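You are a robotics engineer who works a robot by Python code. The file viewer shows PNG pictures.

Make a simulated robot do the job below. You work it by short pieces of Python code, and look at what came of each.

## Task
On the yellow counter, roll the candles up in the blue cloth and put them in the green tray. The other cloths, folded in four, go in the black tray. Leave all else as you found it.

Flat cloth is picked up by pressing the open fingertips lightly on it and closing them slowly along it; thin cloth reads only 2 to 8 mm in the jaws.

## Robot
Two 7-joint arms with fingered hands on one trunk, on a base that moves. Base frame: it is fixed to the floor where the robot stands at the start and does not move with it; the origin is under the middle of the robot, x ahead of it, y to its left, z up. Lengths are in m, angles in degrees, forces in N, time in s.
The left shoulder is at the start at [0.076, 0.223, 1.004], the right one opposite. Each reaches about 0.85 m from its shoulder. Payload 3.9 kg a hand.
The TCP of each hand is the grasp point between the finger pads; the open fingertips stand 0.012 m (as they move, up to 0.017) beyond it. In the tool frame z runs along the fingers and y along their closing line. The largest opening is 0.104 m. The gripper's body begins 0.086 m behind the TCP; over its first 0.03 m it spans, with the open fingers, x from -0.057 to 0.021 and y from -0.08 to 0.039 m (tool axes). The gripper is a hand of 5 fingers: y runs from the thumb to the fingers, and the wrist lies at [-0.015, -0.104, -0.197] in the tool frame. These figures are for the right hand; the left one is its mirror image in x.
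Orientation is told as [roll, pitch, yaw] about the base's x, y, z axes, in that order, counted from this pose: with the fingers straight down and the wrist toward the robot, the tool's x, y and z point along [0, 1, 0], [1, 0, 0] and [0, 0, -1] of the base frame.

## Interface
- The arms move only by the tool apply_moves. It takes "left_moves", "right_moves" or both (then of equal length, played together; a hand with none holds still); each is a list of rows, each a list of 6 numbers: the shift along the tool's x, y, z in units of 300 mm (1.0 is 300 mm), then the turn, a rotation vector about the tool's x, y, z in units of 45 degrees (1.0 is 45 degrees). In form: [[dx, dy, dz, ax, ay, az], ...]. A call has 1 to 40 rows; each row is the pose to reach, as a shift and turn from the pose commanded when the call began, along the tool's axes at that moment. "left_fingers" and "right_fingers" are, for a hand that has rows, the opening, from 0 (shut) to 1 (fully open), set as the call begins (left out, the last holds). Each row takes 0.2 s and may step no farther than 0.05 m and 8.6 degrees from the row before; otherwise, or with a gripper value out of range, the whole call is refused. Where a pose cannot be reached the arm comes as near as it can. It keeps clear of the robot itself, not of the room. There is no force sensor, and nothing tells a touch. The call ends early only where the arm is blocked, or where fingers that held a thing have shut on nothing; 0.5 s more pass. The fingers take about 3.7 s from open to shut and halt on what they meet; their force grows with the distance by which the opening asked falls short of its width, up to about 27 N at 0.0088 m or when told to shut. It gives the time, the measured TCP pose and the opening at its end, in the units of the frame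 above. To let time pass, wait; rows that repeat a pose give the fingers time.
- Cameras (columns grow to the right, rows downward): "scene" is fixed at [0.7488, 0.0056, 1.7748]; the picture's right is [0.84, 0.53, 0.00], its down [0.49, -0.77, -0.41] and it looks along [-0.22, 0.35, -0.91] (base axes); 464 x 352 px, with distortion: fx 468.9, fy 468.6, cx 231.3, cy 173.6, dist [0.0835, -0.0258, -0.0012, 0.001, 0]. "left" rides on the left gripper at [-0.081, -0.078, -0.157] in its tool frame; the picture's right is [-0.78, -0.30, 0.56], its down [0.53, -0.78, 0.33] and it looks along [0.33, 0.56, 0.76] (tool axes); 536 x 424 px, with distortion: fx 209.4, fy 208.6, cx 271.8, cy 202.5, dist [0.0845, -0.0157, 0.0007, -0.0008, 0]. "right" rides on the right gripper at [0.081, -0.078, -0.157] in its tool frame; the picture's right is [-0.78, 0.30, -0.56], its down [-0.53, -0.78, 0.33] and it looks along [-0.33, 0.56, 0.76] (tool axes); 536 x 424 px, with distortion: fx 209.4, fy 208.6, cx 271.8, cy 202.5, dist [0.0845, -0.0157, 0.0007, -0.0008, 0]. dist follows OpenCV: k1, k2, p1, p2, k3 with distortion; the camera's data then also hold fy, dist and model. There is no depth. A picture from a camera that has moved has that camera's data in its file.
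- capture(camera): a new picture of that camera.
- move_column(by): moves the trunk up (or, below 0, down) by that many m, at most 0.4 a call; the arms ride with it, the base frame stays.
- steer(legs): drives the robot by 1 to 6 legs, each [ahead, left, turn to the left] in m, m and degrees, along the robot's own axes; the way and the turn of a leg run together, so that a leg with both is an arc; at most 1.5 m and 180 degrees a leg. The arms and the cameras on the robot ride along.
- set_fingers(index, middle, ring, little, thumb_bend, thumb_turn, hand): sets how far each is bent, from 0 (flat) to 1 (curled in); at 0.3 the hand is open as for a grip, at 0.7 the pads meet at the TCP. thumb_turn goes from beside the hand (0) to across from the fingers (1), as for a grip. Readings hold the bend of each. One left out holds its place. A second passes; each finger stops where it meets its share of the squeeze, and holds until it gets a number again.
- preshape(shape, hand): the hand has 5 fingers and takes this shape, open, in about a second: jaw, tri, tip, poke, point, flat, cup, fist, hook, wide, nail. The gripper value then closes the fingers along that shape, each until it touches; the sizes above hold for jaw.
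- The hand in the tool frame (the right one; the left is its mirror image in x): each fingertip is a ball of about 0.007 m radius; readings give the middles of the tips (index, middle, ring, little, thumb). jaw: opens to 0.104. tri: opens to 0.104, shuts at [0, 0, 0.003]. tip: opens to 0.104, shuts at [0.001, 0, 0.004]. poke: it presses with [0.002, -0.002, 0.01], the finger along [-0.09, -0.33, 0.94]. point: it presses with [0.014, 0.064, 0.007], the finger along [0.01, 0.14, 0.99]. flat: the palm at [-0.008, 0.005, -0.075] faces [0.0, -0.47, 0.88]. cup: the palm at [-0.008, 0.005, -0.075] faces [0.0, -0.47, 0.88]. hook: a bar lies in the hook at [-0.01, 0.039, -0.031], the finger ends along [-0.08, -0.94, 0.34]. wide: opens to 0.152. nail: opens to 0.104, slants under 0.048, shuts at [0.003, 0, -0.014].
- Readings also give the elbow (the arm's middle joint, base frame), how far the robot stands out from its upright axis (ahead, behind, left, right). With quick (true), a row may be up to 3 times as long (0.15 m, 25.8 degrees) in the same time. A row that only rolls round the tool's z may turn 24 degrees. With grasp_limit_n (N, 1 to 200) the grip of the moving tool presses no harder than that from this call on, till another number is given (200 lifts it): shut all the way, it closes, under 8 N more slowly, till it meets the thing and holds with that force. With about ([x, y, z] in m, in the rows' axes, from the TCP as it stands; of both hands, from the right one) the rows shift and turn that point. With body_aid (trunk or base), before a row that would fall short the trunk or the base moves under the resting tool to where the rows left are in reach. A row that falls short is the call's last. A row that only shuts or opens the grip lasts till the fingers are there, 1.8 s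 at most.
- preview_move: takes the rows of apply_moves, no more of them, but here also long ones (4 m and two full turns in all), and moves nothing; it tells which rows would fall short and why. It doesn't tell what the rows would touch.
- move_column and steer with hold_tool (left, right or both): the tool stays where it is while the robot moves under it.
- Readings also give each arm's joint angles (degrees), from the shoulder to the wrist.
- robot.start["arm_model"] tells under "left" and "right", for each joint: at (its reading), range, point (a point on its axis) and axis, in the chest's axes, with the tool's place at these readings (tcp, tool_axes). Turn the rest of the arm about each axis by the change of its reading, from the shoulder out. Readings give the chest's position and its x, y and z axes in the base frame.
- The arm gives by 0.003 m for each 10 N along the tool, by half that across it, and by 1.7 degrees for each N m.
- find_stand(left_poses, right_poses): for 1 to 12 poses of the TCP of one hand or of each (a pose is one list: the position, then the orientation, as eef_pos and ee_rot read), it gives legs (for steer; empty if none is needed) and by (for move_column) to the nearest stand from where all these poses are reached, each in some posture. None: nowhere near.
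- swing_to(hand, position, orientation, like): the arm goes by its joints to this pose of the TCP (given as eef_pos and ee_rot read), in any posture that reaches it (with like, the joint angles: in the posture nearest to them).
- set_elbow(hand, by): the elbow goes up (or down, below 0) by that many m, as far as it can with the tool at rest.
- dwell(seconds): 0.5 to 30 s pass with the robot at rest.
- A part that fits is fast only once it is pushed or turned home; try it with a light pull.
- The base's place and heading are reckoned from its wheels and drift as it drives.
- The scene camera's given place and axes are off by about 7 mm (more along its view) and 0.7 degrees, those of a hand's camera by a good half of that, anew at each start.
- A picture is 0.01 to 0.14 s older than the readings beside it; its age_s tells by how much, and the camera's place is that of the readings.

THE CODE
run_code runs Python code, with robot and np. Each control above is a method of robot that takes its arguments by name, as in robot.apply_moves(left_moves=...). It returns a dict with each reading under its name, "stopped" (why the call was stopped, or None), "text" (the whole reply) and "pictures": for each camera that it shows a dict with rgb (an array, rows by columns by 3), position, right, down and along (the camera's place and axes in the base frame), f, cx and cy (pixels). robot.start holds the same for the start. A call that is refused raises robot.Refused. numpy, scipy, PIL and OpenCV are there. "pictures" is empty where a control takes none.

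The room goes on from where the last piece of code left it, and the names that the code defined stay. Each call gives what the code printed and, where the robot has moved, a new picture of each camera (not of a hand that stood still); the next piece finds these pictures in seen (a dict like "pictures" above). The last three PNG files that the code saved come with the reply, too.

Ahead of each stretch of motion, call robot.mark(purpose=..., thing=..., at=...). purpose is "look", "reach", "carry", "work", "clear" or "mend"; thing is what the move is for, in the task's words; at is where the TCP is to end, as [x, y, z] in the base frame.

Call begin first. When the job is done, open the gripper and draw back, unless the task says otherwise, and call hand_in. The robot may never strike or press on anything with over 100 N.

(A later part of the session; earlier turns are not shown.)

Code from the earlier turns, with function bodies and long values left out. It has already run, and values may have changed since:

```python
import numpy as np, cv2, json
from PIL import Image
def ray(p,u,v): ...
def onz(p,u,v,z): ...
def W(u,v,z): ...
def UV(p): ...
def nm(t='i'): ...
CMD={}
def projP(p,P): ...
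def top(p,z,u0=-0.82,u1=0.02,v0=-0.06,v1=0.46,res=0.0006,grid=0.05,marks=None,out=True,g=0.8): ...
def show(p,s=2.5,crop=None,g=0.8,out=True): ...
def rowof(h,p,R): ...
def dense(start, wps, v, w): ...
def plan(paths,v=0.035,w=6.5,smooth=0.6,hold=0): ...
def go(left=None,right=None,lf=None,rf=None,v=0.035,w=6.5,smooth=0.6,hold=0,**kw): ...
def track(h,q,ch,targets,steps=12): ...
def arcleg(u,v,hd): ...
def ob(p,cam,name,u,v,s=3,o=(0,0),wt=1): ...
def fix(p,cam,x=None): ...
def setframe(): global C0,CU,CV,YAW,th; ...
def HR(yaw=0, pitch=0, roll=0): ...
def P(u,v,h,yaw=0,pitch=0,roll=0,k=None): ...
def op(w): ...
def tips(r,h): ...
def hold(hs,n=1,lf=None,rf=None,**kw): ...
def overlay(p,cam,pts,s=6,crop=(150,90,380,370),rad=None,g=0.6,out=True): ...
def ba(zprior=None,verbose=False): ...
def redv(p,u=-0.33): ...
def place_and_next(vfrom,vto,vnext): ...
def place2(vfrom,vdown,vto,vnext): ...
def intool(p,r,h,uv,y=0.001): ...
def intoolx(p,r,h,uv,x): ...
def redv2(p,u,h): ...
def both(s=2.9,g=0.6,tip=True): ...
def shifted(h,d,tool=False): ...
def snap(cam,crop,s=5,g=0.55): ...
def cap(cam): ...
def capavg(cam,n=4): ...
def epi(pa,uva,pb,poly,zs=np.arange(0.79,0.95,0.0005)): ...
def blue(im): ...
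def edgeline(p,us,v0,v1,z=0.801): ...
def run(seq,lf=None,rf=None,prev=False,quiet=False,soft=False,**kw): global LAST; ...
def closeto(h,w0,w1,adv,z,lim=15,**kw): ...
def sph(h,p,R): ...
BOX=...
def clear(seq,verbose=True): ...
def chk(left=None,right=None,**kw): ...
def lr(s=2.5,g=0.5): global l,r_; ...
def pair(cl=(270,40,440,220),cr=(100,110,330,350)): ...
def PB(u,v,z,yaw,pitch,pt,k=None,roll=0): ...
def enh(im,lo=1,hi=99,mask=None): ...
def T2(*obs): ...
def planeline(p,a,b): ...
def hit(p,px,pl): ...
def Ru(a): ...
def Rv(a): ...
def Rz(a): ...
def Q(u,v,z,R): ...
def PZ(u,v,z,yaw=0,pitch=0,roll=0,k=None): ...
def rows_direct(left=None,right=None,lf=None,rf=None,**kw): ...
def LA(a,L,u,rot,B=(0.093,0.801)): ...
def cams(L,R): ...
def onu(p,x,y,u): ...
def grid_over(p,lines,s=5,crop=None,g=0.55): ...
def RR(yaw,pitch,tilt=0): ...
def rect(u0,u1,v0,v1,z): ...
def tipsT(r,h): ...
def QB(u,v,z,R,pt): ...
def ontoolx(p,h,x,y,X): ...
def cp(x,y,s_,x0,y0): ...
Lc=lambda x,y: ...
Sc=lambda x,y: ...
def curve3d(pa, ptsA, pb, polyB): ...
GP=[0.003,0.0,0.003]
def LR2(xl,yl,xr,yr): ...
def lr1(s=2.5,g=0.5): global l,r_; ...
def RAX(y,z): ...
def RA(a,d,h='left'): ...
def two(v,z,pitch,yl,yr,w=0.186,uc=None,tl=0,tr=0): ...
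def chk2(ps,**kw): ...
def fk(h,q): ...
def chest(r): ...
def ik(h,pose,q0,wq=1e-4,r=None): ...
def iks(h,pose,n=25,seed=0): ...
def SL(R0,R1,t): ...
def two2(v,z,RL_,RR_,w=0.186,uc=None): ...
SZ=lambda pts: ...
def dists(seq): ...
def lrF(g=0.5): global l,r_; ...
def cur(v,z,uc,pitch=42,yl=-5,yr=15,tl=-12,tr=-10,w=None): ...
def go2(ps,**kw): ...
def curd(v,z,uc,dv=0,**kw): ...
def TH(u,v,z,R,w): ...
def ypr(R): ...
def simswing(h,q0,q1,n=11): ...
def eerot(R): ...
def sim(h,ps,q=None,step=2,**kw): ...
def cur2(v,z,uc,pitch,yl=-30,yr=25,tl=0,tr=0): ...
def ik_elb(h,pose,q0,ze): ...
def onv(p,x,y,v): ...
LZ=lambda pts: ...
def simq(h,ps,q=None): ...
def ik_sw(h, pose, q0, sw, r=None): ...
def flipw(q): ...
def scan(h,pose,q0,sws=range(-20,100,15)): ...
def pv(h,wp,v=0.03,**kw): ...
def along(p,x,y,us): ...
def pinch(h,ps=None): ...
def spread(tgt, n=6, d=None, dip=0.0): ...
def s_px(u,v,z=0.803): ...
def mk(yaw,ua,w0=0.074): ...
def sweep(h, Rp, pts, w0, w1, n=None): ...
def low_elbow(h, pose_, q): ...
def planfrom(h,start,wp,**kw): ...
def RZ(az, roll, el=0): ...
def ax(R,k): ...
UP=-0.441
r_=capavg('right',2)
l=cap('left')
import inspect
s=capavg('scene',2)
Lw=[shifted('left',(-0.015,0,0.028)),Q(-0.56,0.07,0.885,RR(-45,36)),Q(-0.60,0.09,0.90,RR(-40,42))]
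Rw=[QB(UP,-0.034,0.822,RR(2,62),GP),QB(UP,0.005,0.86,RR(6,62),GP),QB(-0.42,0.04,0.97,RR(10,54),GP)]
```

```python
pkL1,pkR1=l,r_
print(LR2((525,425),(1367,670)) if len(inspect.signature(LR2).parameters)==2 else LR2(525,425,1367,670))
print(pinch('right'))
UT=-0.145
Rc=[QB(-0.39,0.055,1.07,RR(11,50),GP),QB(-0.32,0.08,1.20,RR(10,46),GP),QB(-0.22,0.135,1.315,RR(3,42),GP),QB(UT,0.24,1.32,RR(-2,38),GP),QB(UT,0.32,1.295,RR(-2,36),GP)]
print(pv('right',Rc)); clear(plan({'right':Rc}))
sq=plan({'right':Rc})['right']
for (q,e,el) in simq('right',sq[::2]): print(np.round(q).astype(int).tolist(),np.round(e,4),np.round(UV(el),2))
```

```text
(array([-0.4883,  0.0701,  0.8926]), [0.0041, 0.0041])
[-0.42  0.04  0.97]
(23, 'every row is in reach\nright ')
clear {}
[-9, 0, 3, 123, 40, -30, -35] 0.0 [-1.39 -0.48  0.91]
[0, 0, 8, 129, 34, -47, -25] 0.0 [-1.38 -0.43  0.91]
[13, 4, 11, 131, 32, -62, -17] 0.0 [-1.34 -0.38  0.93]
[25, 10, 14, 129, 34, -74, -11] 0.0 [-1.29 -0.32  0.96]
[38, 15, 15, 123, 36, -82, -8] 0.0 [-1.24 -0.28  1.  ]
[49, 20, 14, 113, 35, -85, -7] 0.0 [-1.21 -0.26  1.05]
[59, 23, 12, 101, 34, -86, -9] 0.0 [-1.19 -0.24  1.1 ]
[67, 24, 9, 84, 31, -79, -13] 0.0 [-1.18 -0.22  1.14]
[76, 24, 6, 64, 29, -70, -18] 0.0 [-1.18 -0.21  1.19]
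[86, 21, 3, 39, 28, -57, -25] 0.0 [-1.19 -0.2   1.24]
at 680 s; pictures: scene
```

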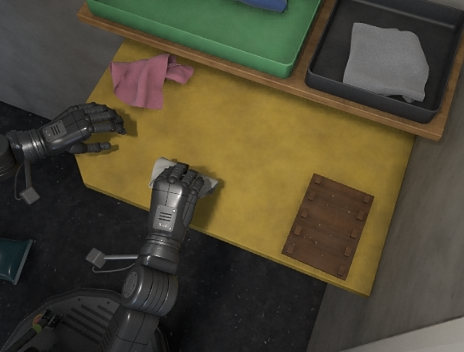

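```python
UT=-0.14
Rc=[QB(-0.39,0.055,1.07,RR(11,50),GP),QB(-0.32,0.08,1.20,RR(10,46),GP),QB(-0.22,0.135,1.30,RR(3,42),GP),QB(UT-0.005,0.235,1.305,RR(-1,39),GP),QB(UT,0.322,1.268,RR(-1,40),GP)]
print(pv('right',Rc)); clear(plan({'right':Rc}))
go(right=Rc,soft=True,v=0.03)
s=capavg('scene',2); r_=capavg('right',2)
show(s,4,(264,0,464,170)); show(r_,2.5,None,0.6)
```

```text
(22, 'every row is in reach\nright ')
clear {}
t 686.0 stopped None
  left uvz [-0.598   0.0899  0.9005] rot [-0.2, -42.0, 61.5] w 0.0403 elb [-1.01 -0.2   1.02] q [34, 37, -68, 104, -31, -26, 80]
  right uvz [-0.1359  0.3206  1.2698] rot [0.2, -39.9, 100.4] w 0.0 elb [-0.24 -0.13  1.22] q [82, 24, -6, 38, 41, -49, -26]
Traceback (most recent call last):
  File "code327", line 5, in <module>
    s=capavg('scene',2); r_=capavg('right',2)
  File "code51", line 4, in capavg
    ps=[robot.capture(camera=cam)['pictures'][cam] for _ in range(n)];p=dict(ps[-1]);p['rgb']=np.mean([q['rgb'] for q in ps],0).round().astype('u1');return fix(p,cam)
                                                                                                                                                            ~~~^^^^^^^
  File "code13", line 13, in fix
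    q=dict(p);R=Rc(p).T;R2_=R@Rot.from_rotvec(x[3:]).as_matrix()
                ~~^^^
TypeError: 'list' object is not callable
at 686 s; pictures: scene, right
```

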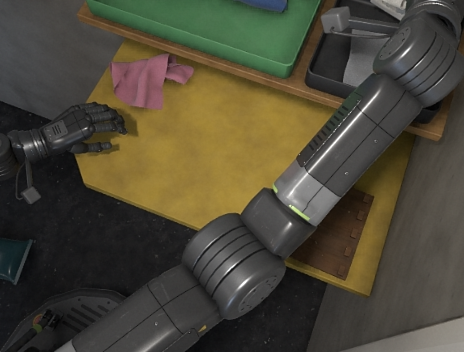

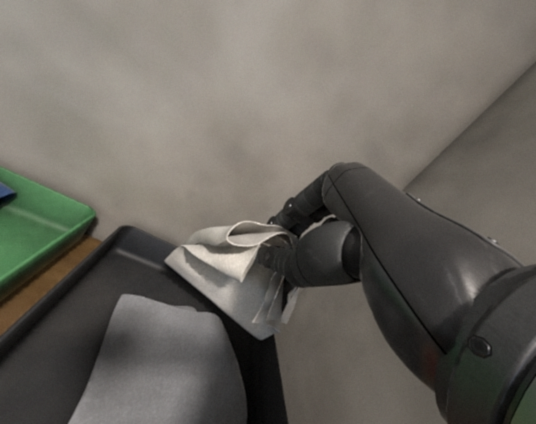

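```python
import linecache
def Rc(p): return np.array([p['right'],p['down'],p['along']])
s=capavg('scene',2); r_=capavg('right',2); l=capavg('left',2)
im=show(r_,2.5,None,0.6,False)
# previously measured corners in tool frame
pr=sq[0]
def mkpt(im,p,X,s_=2.5,x0=0,y0=0,col=(255,0,0)):
    X=np.array([W(*x) for x in X]);u,v=projP(p,X)
    for a,b in zip(u,v): cv2.circle(im,(int((a+0.5-x0)*s_),int((b+0.5-y0)*s_)),4,col,1)
    return im
mkpt(im,r_,[(-0.21,0.352,1.148),(-0.068,0.352,1.148),(-0.25,0.397,1.167),(-0.048,0.397,1.167)])
Image.fromarray(im).save(nm())
for px in [(165,263),(262,339)]:
    for z in (1.20,1.19,1.18): print(px,z,np.round(onz(r_,*px,z),3))
show(s,4,(264,0,464,170))
```

```text
(165, 263) 1.2 [0.609 0.577 1.2  ]
(165, 263) 1.19 [0.608 0.589 1.19 ]
(165, 263) 1.18 [0.607 0.601 1.18 ]
(262, 339) 1.2 [0.716 0.562 1.2  ]
(262, 339) 1.19 [0.723 0.572 1.19 ]
(262, 339) 1.18 [0.729 0.583 1.18 ]
at 686 s; pictures: i370.png, im371.png
```

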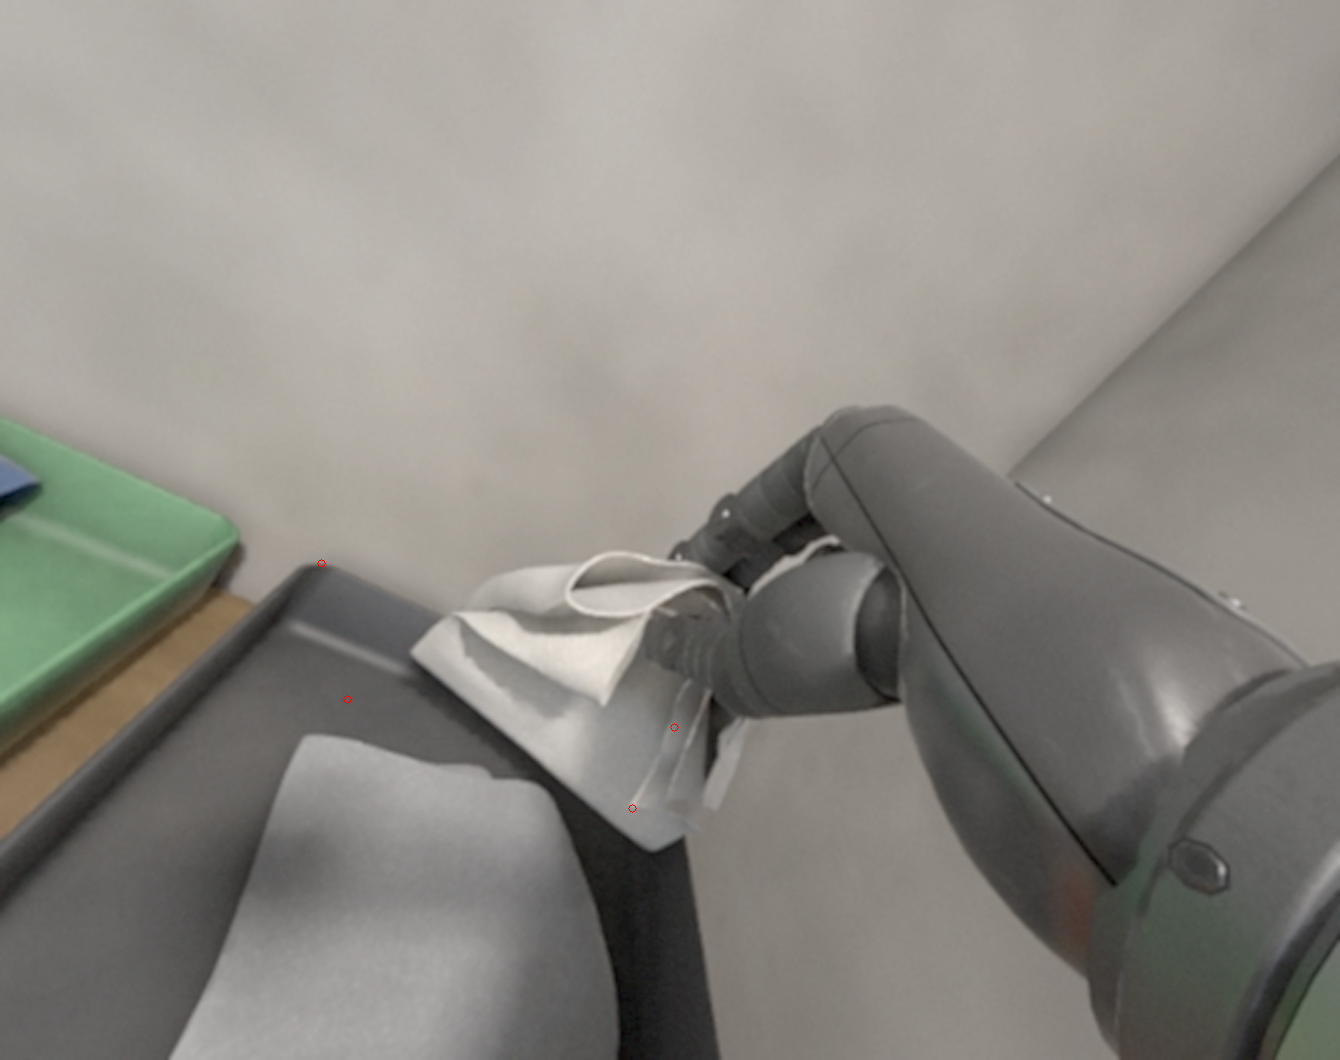

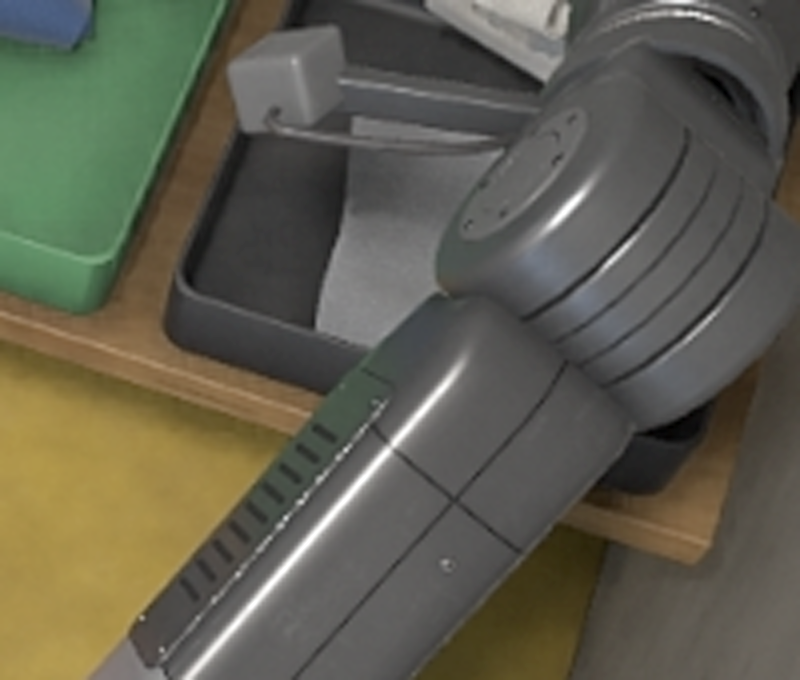

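```python
print('white LL',T2((r_,*cp(412,652,2.5,0,0)),(s,*cp(425,6,4,264,0))))
print('grey BL',T2((r_,*cp(305,737,2.5,0,0)),(s,*cp(352,117,4,264,0))))
for px in [cp(412,652,2.5,0,0),cp(652,850,2.5,0,0)]:
    for z in (1.21,1.20,1.19,1.18): print(np.round(px),z,np.round(UV(onz(r_,*px,z)),3))
for px in [(305,737),(420,762),(540,785),(600,900),(618,1040),(240,900),(175,1055)]:
    print(px,np.round(UV(onz(r_,*cp(*px,2.5,0,0),1.148)),3))
print(pinch('right'))
```

```text
white LL (array([-0.1987,  0.366 ,  1.1675]), [0.0007, 0.0007])
grey BL (array([-0.2122,  0.448 ,  1.0099]), [0.0029, 0.0029])
[164. 260.] 1.21 [-0.205  0.316  1.21 ]
[164. 260.] 1.2 [-0.203  0.328  1.2  ]
[164. 260.] 1.19 [-0.202  0.34   1.19 ]
[164. 260.] 1.18 [-0.201  0.352  1.18 ]
[260. 340.] 1.21 [-0.111  0.279  1.21 ]
[260. 340.] 1.2 [-0.102  0.288  1.2  ]
[260. 340.] 1.19 [-0.094  0.297  1.19 ]
[260. 340.] 1.18 [-0.085  0.306  1.18 ]
(305, 737) [-0.216  0.33   1.148]
(420, 762) [-0.174  0.336  1.148]
(540, 785) [-0.121  0.345  1.148]
(600, 900) [-0.087  0.306  1.148]
(618, 1040) [-0.08   0.266  1.148]
(240, 900) [-0.206  0.279  1.148]
(175, 1055) [-0.201  0.248  1.148]
[-0.14   0.322  1.268]
at 686 s; pictures: none, as the robot has not moved
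```

```python
wp=[QB(UT,0.338,1.252,RR(10,40),GP),QB(UT,0.328,1.234,RR(10,42),GP),QB(UT,0.308,1.217,RR(7,42),GP)]
print(pv('right',wp,v=0.015)); clear(plan({'right':wp}))
go(right=wp,soft=True,v=0.014,w=3)
s=capavg('scene',2); r_=capavg('right',2)
show(s,4,(264,0,464,170)); show(r_,2.5,None,0.6)
```

```text
(6, 'right hand would fall short: row 3 (row 3: the arm is stretched; short by 0.01 m and 3.0 degrees; another posture of the arm reaches the last pose; with body_aid the robot looks for a place from which the rows are in reach)\nright ')
clear {('right', 'wall'): (0.022, 2, 0)}
!! None {'right': 0.0462}
t 687.5 stopped None
  left uvz [-0.598   0.0896  0.8998] rot [-0.2, -42.0, 61.5] w 0.0403 elb [-1.01 -0.2   1.02] q [35, 38, -68, 104, -30, -26, 79]
  right uvz [-0.1371  0.3315  1.258 ] rot [-0.2, -40.0, 108.1] w 0.0 elb [-0.24 -0.14  1.3 ] q [99, 23, -2, 5, 54, -43, -56]
Traceback (most recent call last):
  File "code331", line 3, in <module>
    go(right=wp,soft=True,v=0.014,w=3)
    ~~^^^^^^^^^^^^^^^^^^^^^^^^^^^^^^^^
  File "code9", line 55, in go
    return run(plan(paths,v,w,smooth,hold),lf,rf,**kw)
  File "code55", line 19, in run
    raise RuntimeError('short')
RuntimeError: short
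at 688 s; pictures: scene, right
```

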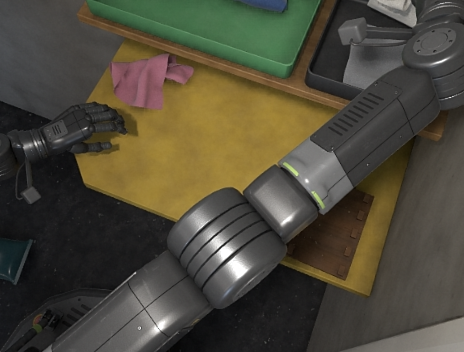

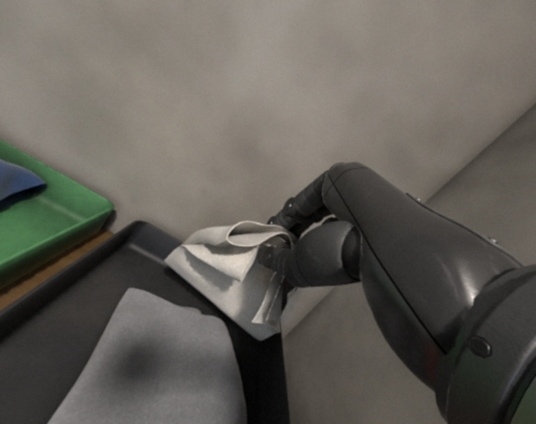

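```python
print(pinch('right'))
wp=[QB(UT,0.331,1.24,RR(6,44),GP),QB(UT,0.320,1.226,RR(6,45),GP),QB(UT,0.305,1.214,RR(5,44),GP)]
m,t=pv('right',wp,v=0.014,w=3);print(m,t); clear(plan({'right':wp}))
if 'every row' in t:
    go(right=wp,soft=True,v=0.014,w=3)
    s=capavg('scene',2); r_=capavg('right',2)
    show(s,4,(264,0,464,170)); show(r_,2.5,None,0.6)
```

```text
[-0.1402  0.3331  1.2557]
6 every row is in reach
right 
clear {('right', 'wall'): (0.032, 0, 0)}
t 689.6 stopped None
  left uvz [-0.598   0.0899  0.9005] rot [-0.2, -42.0, 61.5] w 0.0403 elb [-1.01 -0.2   1.02] q [35, 38, -68, 104, -30, -26, 79]
  right uvz [-0.1376  0.3022  1.2173] rot [0.1, -44.2, 106.7] w 0.0 elb [-0.22 -0.15  1.16] q [70, 27, 0, 48, 53, -49, -36]
at 690 s; pictures: scene, right, im372.png, im373.png
```

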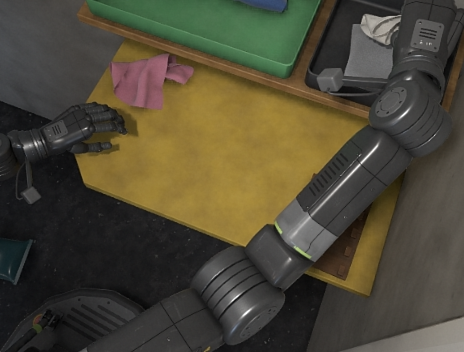

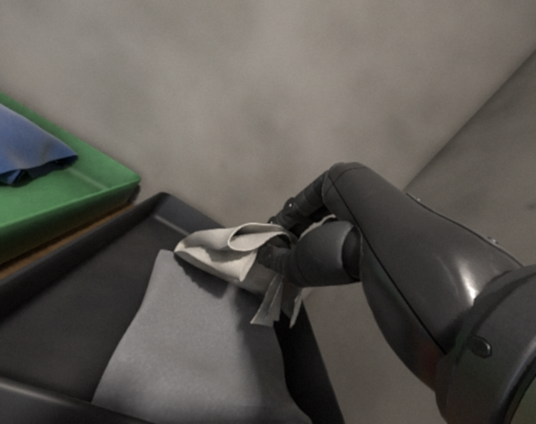

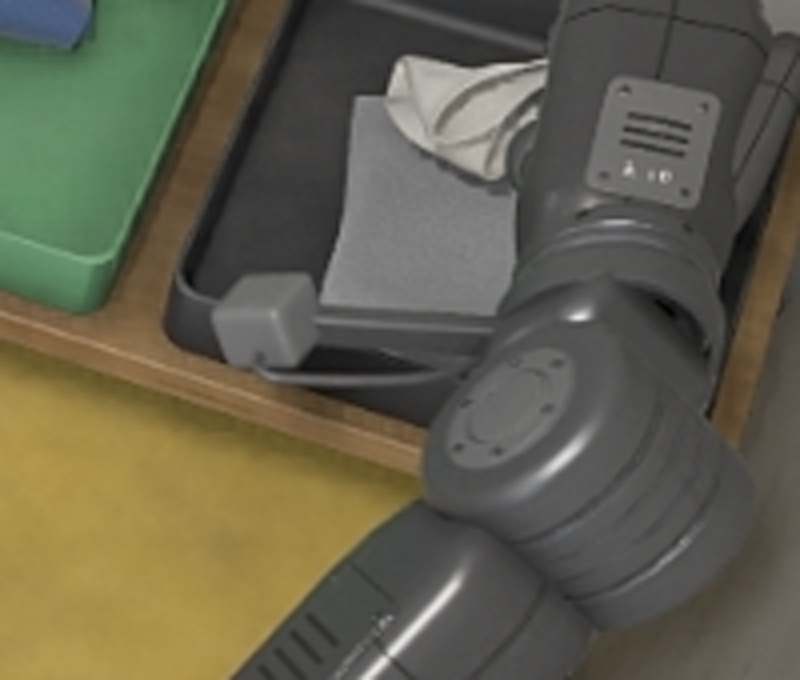

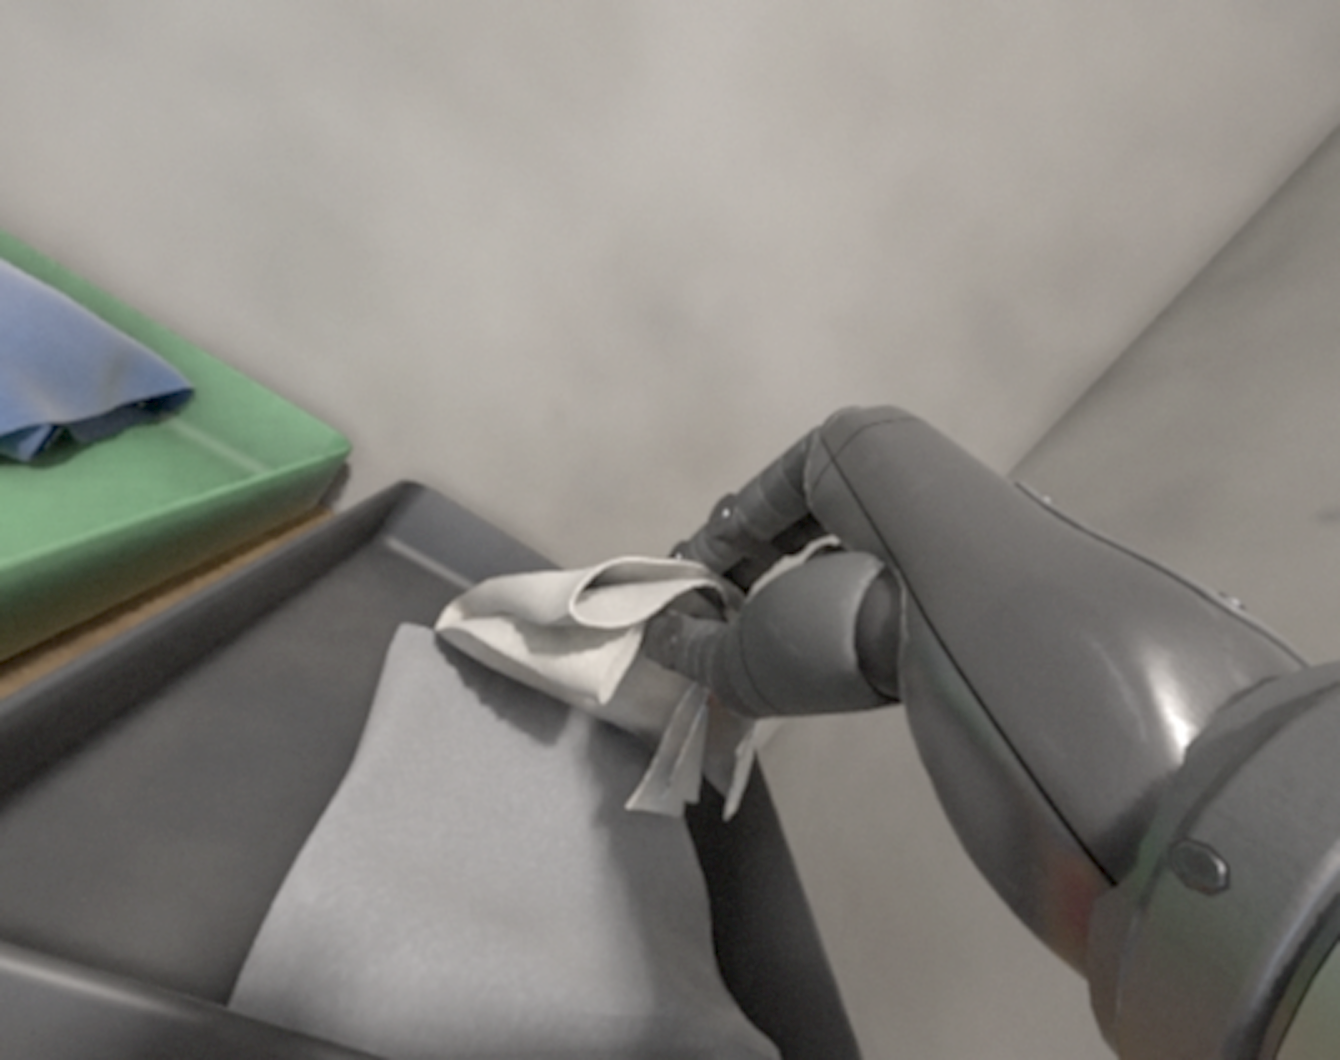

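```python
pc=np.array(W(*pinch('right')))
for px in [(628,807),(685,815),(728,820),(603,702),(575,610),(436,630)]:
    o,d=ray(r_,*cp(*px,2.5,0,0));d=d/np.linalg.norm(d)
    ts=np.arange(0.1,0.35,0.0005);X=o+ts[:,None]*d;D=np.linalg.norm(X-pc,axis=1);k=D.argmin()
    out=[]
    for tgt in (0.06,0.07,0.08):
        a=np.abs(D[:k+1]-tgt).argmin();b=k+np.abs(D[k:]-tgt).argmin();out.append((UV(X[a]).round(3).tolist(),UV(X[b]).round(3).tolist()))
    print(px,round(D[k],3),out)
print(T2((r_,*cp(436,630,2.5,0,0)),(s,*cp(400,58,4,264,0))))
print(T2((r_,*cp(603,702,2.5,0,0)),(s,*cp(495,180,4,264,0))))
print(T2((r_,*cp(400,625,2.5,0,0)),(s,*cp(356,96,4,264,0))))
```

```text
(628, 807) 0.063 [([-0.128, 0.262, 1.169], [-0.128, 0.262, 1.169]), ([-0.141, 0.241, 1.187], [-0.116, 0.282, 1.152]), ([-0.149, 0.227, 1.197], [-0.108, 0.296, 1.142])]
(685, 815) 0.064 [([-0.114, 0.258, 1.178], [-0.114, 0.258, 1.178]), ([-0.128, 0.24, 1.193], [-0.1, 0.278, 1.164]), ([-0.138, 0.226, 1.203], [-0.09, 0.291, 1.153])]
(728, 820) 0.068 [([-0.104, 0.255, 1.186], [-0.104, 0.255, 1.186]), ([-0.115, 0.243, 1.195], [-0.094, 0.268, 1.177]), ([-0.128, 0.226, 1.207], [-0.08, 0.284, 1.165])]
(603, 702) 0.04 [([-0.16, 0.25, 1.202], [-0.131, 0.322, 1.157]), ([-0.164, 0.239, 1.209], [-0.127, 0.332, 1.151]), ([-0.168, 0.23, 1.214], [-0.124, 0.342, 1.145])]
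(575, 610) 0.035 [([-0.179, 0.259, 1.215], [-0.159, 0.346, 1.174]), ([-0.181, 0.249, 1.22], [-0.157, 0.356, 1.169]), ([-0.183, 0.238, 1.225], [-0.155, 0.366, 1.165])]
(436, 630) 0.077 [([-0.204, 0.282, 1.177], [-0.204, 0.282, 1.177]), ([-0.204, 0.282, 1.177], [-0.204, 0.282, 1.177]), ([-0.204, 0.264, 1.189], [-0.203, 0.3, 1.165])]
(array([-0.201 ,  0.4056,  1.0958]), [0.0002, 0.0002])
(array([-0.1511,  0.2713,  1.1884]), [0.0005, 0.0005])
(array([-0.2139,  0.3461,  1.1296]), [0.0015, 0.0015])
at 690 s; pictures: none, as the robot has not moved
```

```python
for t in (-12,12):
    R=RR(0,42,t);print(t,[np.round(ax(R,k),2) for k in range(3)])
wp=[QB(UT+0.005,0.280,1.212,RR(3,44),GP),QB(UT+0.008,0.258,1.208,RR(0,42),GP)]
wp2=[QB(UT,0.256,1.19,RR(0,33),GP),QB(UT-0.01,0.259,1.175,RR(0,22),GP)]
m,t=pv('right',wp+wp2,v=0.014,w=3);print(m,t); clear(plan({'right':wp+wp2}))
go(right=wp,soft=True,v=0.014,w=3)
s=capavg('scene',2); r_=capavg('right',2)
show(s,4,(264,0,464,170)); show(r_,2.5,None,0.6)
```

```text
-12 [array([-0.98,  0.  ,  0.21]), array([0.14, 0.74, 0.65]), array([-0.15,  0.67, -0.73])]
12 [array([-0.98,  0.  , -0.21]), array([-0.14,  0.74,  0.65]), array([ 0.15,  0.67, -0.73])]
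12 every row is in reach
right 
clear {('right', 'trayfront'): (0.014, 5, 9)}
t 691.7 stopped None
  left uvz [-0.5979  0.09    0.9005] rot [-0.2, -42.0, 61.5] w 0.0403 elb [-1.01 -0.2   1.02] q [35, 38, -68, 104, -30, -26, 79]
  right uvz [-0.13    0.2554  1.2115] rot [0.3, -41.8, 101.3] w 0.0 elb [-0.21 -0.18  1.11] q [60, 31, 1, 68, 44, -54, -20]
at 692 s; pictures: scene, right, im374.png, im375.png
```

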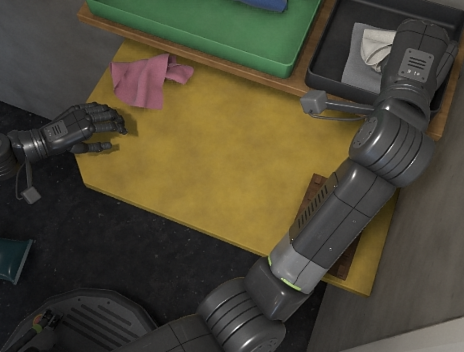

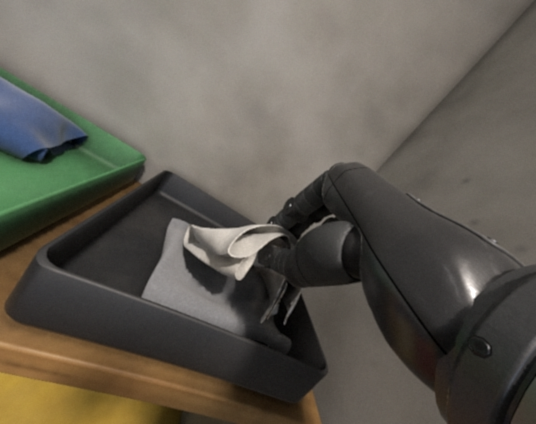

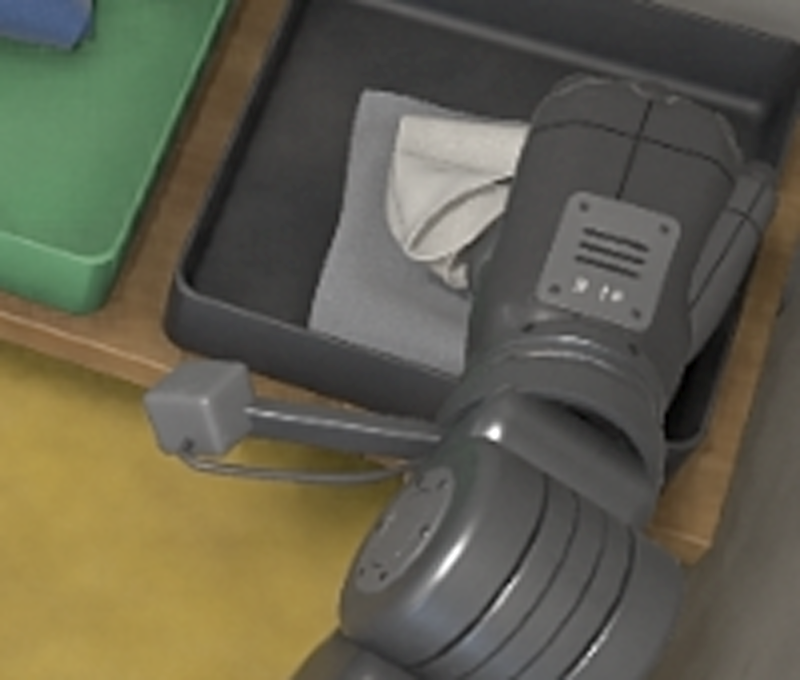

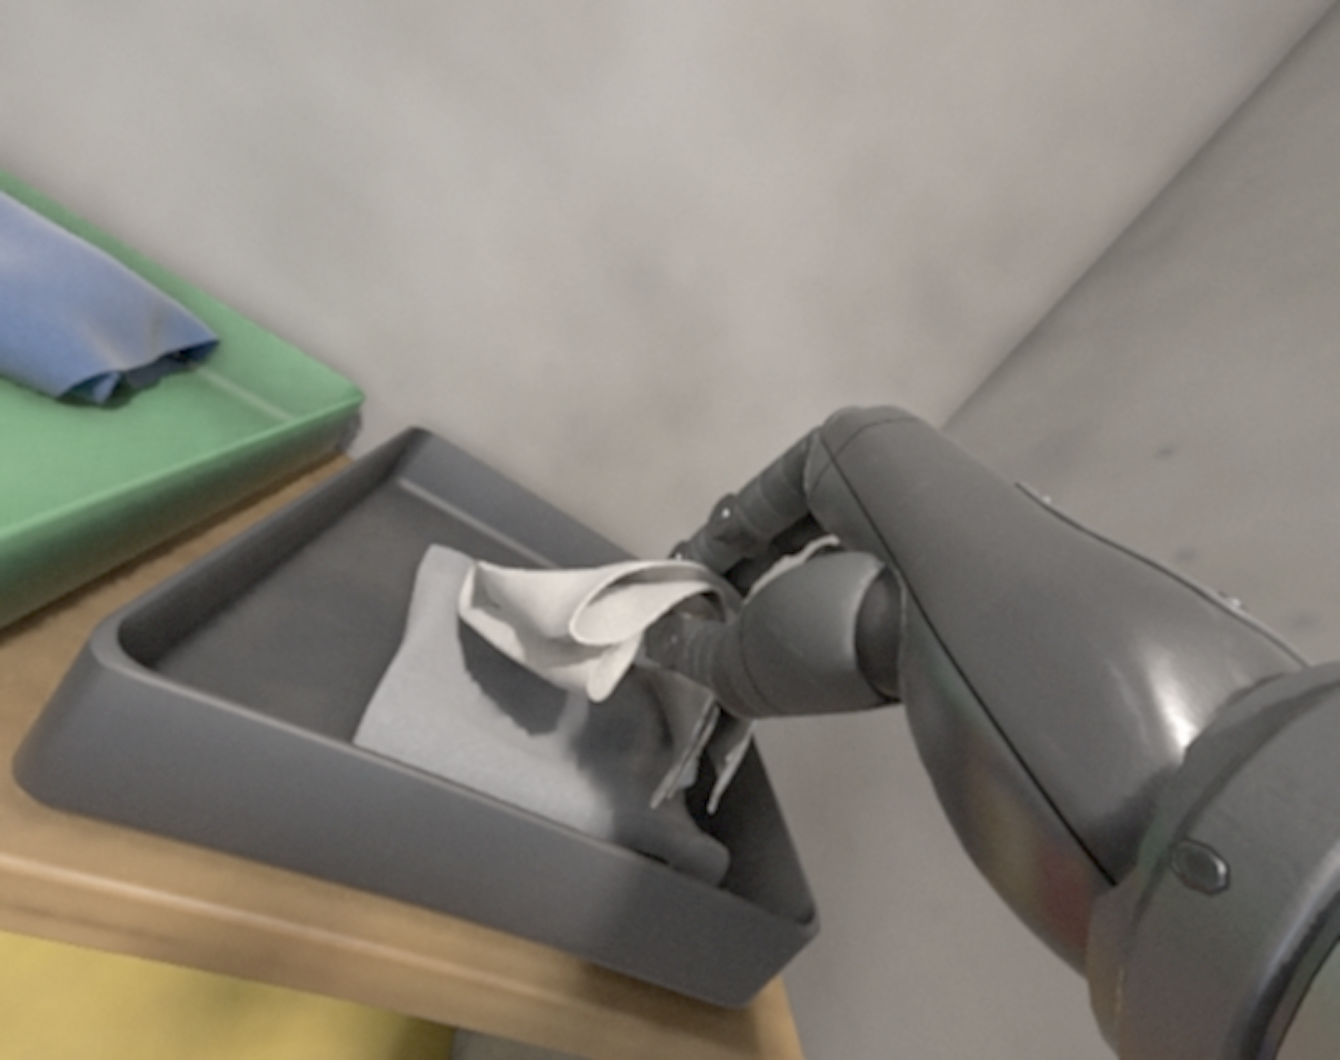

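```python
wp2=[QB(UT,0.256,1.198,RR(0,36),GP),QB(UT-0.012,0.257,1.184,RR(0,28),GP)]
m,t=pv('right',wp2,v=0.012,w=3);print(m,t); clear(plan({'right':wp2}))
go(right=wp2,soft=True,v=0.012,w=3)
s=capavg('scene',2); r_=capavg('right',2)
show(s,4,(264,0,464,170)); show(r_,4,(100,130,400,400),0.5)
```

```text
6 every row is in reach
right 
clear {('right', 'trayfront'): (0.018, 3, 9)}
t 693.9 stopped None
  left uvz [-0.5979  0.0898  0.9005] rot [-0.2, -42.0, 61.5] w 0.0403 elb [-1.01 -0.2   1.02] q [35, 38, -68, 104, -30, -26, 79]
  right uvz [-0.1498  0.2545  1.1882] rot [0.3, -27.8, 101.4] w 0.0 elb [-0.21 -0.17  1.14] q [67, 30, -6, 62, 39, -66, -14]
at 694 s; pictures: scene, right, im376.png, im377.png
```

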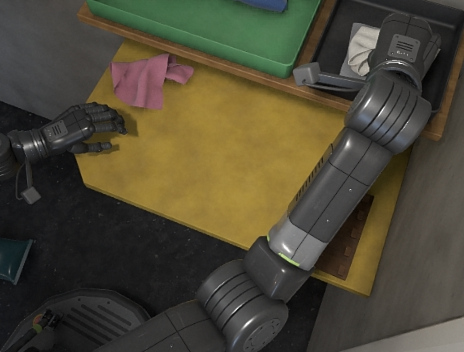

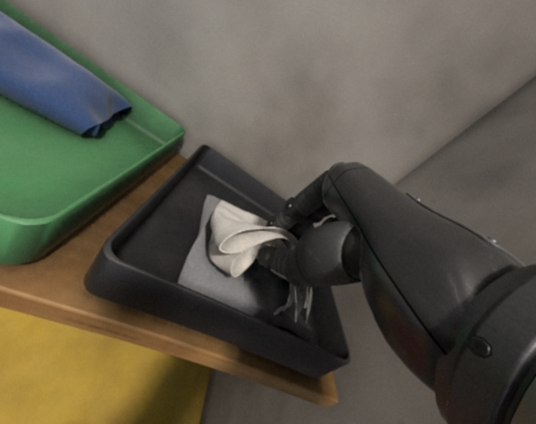

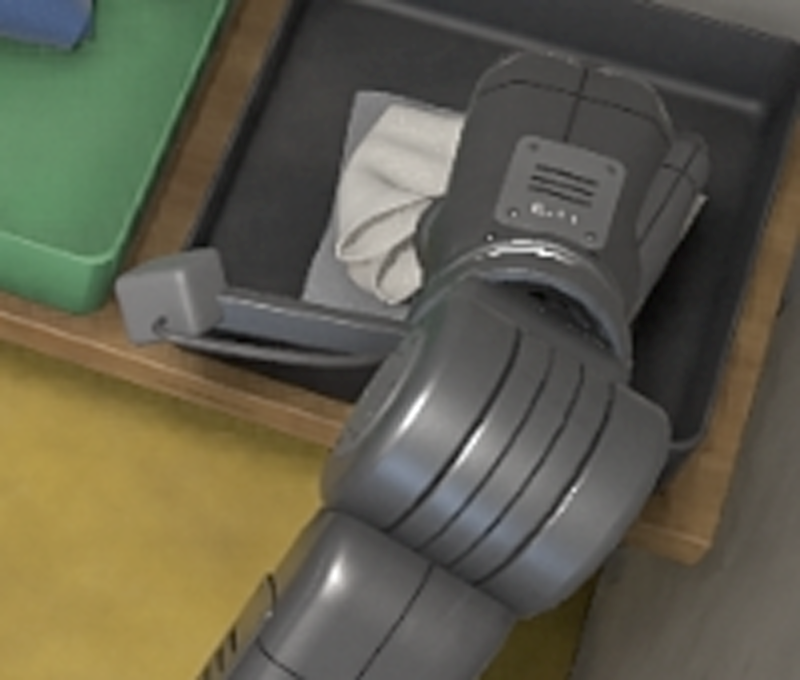

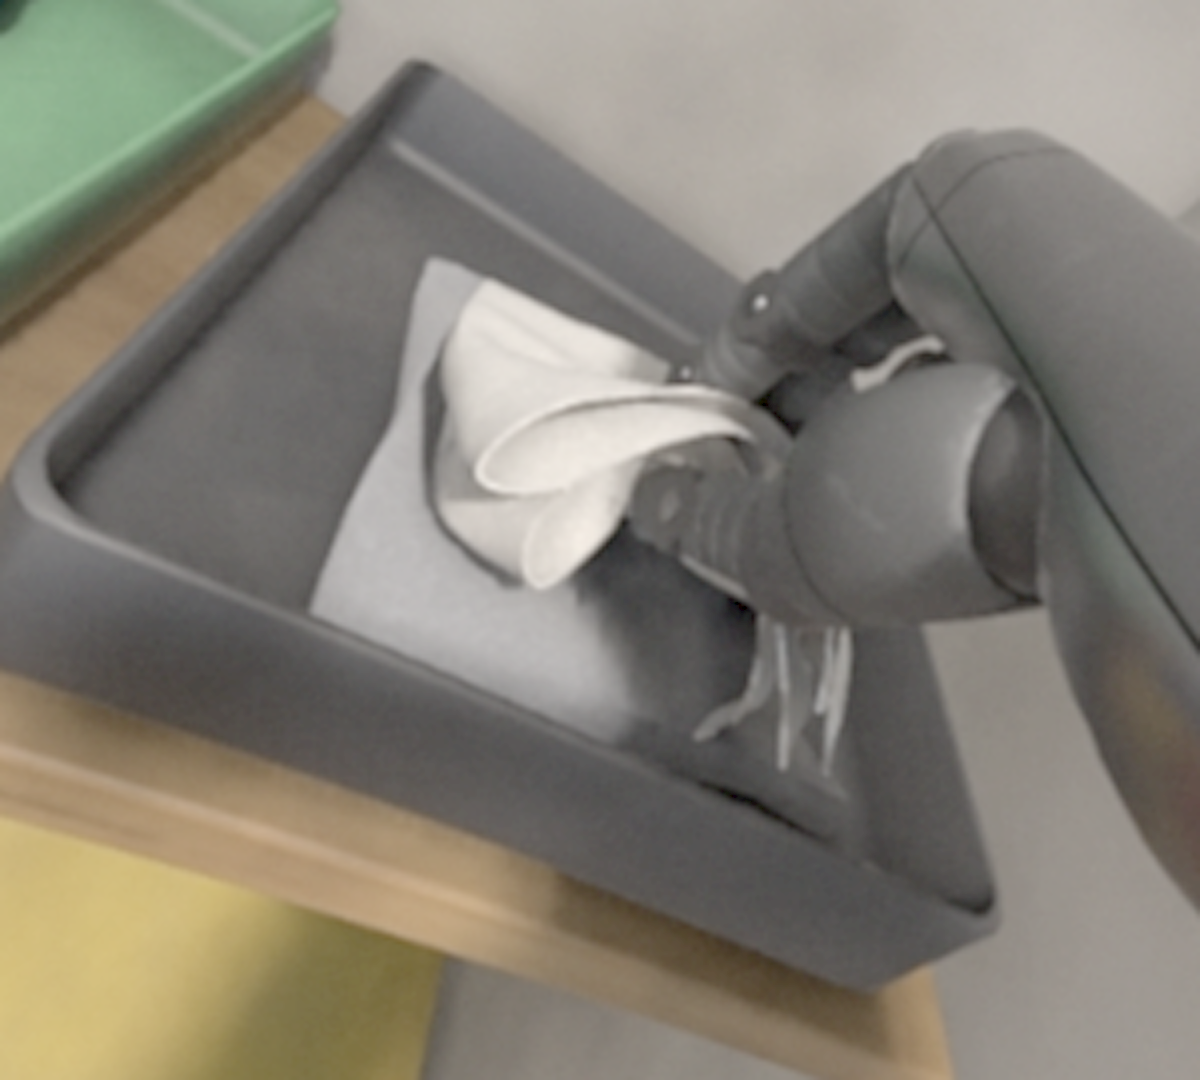

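```python
for px in [(697,738),(783,768),(828,775),(540,588),(483,282)]:
    print(px,np.round(UV(onz(r_,*cp(*px,4,100,130),1.150)),3))
wp2=[QB(UT-0.024,0.259,1.187,RR(0,28),GP),QB(UT-0.034,0.260,1.183,RR(0,26),GP)]
m,t=pv('right',wp2,v=0.012,w=3);print(m,t); clear(plan({'right':wp2}))
go(right=wp2,soft=True,v=0.012,w=3)
s=capavg('scene',2); r_=capavg('right',2)
show(s,4,(264,0,464,170)); show(r_,4,(100,130,400,400),0.5)
```

```text
(697, 738) [-0.12   0.218  1.15 ]
(783, 768) [-0.094  0.221  1.15 ]
(828, 775) [-0.08   0.224  1.15 ]
(540, 588) [-0.163  0.235  1.15 ]
(483, 282) [-0.2    0.326  1.15 ]
4 every row is in reach
right 
clear {('right', 'trayfront'): (0.018, 0, 9)}
t 695.0 stopped None
  left uvz [-0.598   0.09    0.9005] rot [-0.2, -42.0, 61.5] w 0.0403 elb [-1.01 -0.2   1.02] q [35, 38, -68, 104, -30, -26, 79]
  right uvz [-0.1717  0.2584  1.1866] rot [0.3, -25.8, 101.3] w 0.0 elb [-0.22 -0.16  1.14] q [68, 28, -7, 63, 36, -68, -11]
at 695 s; pictures: scene, right, im378.png, im379.png
```

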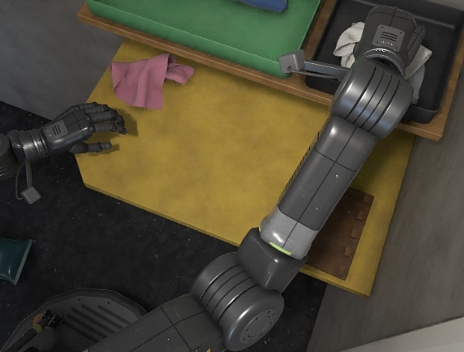

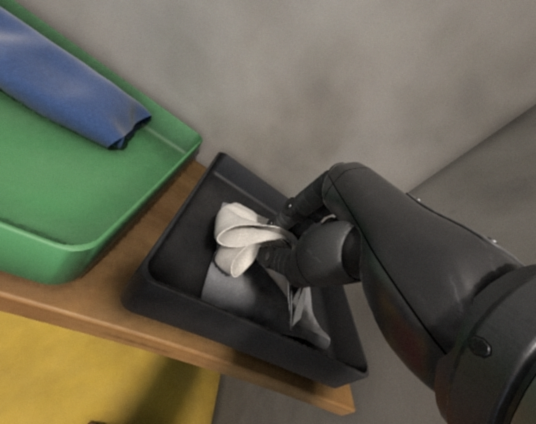

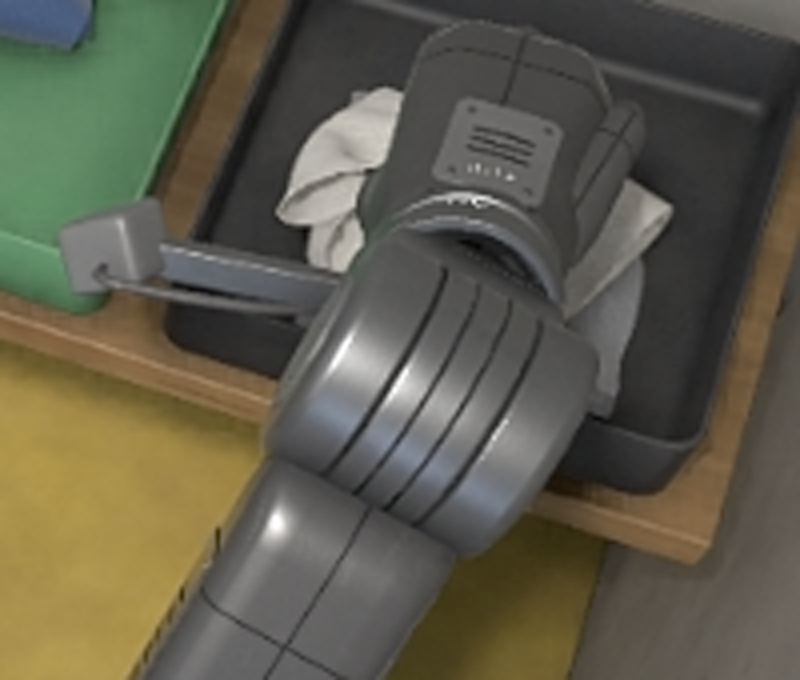

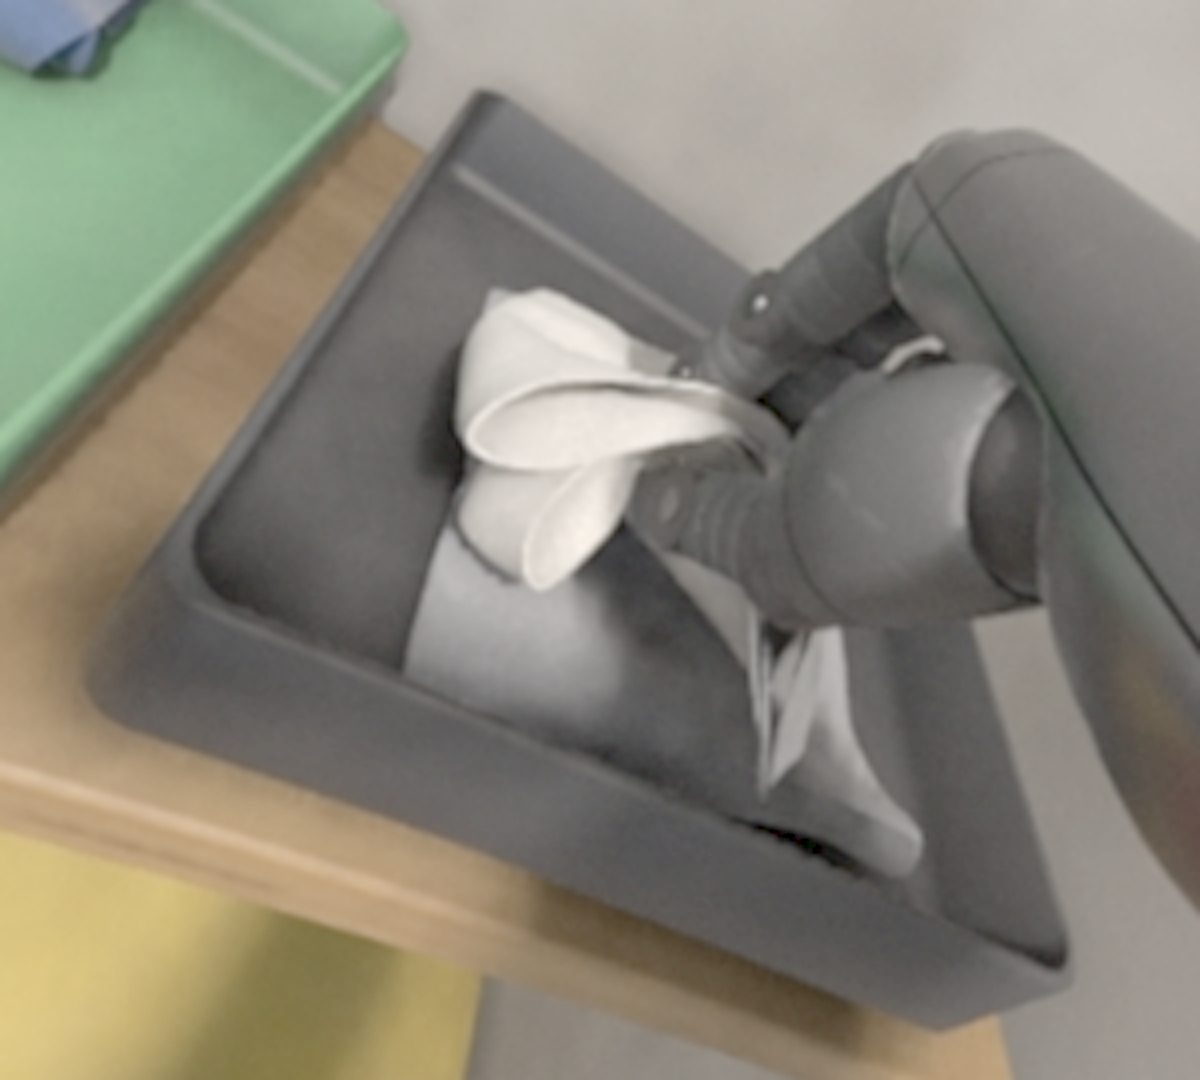

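```python
wp2=[QB(UT-0.032,0.258,1.174,RR(0,22),GP),QB(UT-0.028,0.257,1.167,RR(0,19),GP)]
m,t=pv('right',wp2,v=0.012,w=3);print(m,t); clear(plan({'right':wp2}))
go(right=wp2,soft=True,v=0.012,w=3)
robot.mark(purpose='clear',thing='white cloth',at=list(map(float,W(-0.19,0.14,1.225))))
UE=UT-0.028
seq={'right':[QB(UE,0.257-0.001*i,1.167+0.0015*i,RR(0,19),GP) for i in range(1,8)]}
clear(seq)
run(seq,rf=op(0.035),soft=True)
s=capavg('scene',2); r_=capavg('right',2)
show(s,4,(264,0,464,170)); show(r_,4,(100,130,400,400),0.5)
```

```text
4 every row is in reach
right 
clear {('right', 'trayfront'): (0.008, 2, 9)}
t 696.2 stopped None
  left uvz [-0.598   0.09    0.9005] rot [-0.2, -42.0, 61.5] w 0.0403 elb [-1.01 -0.2   1.02] q [35, 38, -68, 104, -30, -26, 79]
  right uvz [-0.1661  0.2551  1.1711] rot [0.1, -19.0, 101.5] w 0.0 elb [-0.22 -0.15  1.16] q [71, 28, -10, 57, 36, -72, -13]
clear {('right', 'trayfront'): (0.01, 0, 9)}
t 698.0 stopped None
  left uvz [-0.598   0.09    0.9005] rot [-0.2, -42.0, 61.5] w 0.0403 elb [-1.01 -0.2   1.02] q [35, 38, -68, 104, -30, -26, 79]
  right uvz [-0.166   0.2481  1.1814] rot [0.0, -19.0, 101.5] w 0.0347 elb [-0.22 -0.15  1.16] q [71, 28, -9, 59, 36, -74, -12]
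at 698 s; pictures: scene, right, im380.png, im381.png
```

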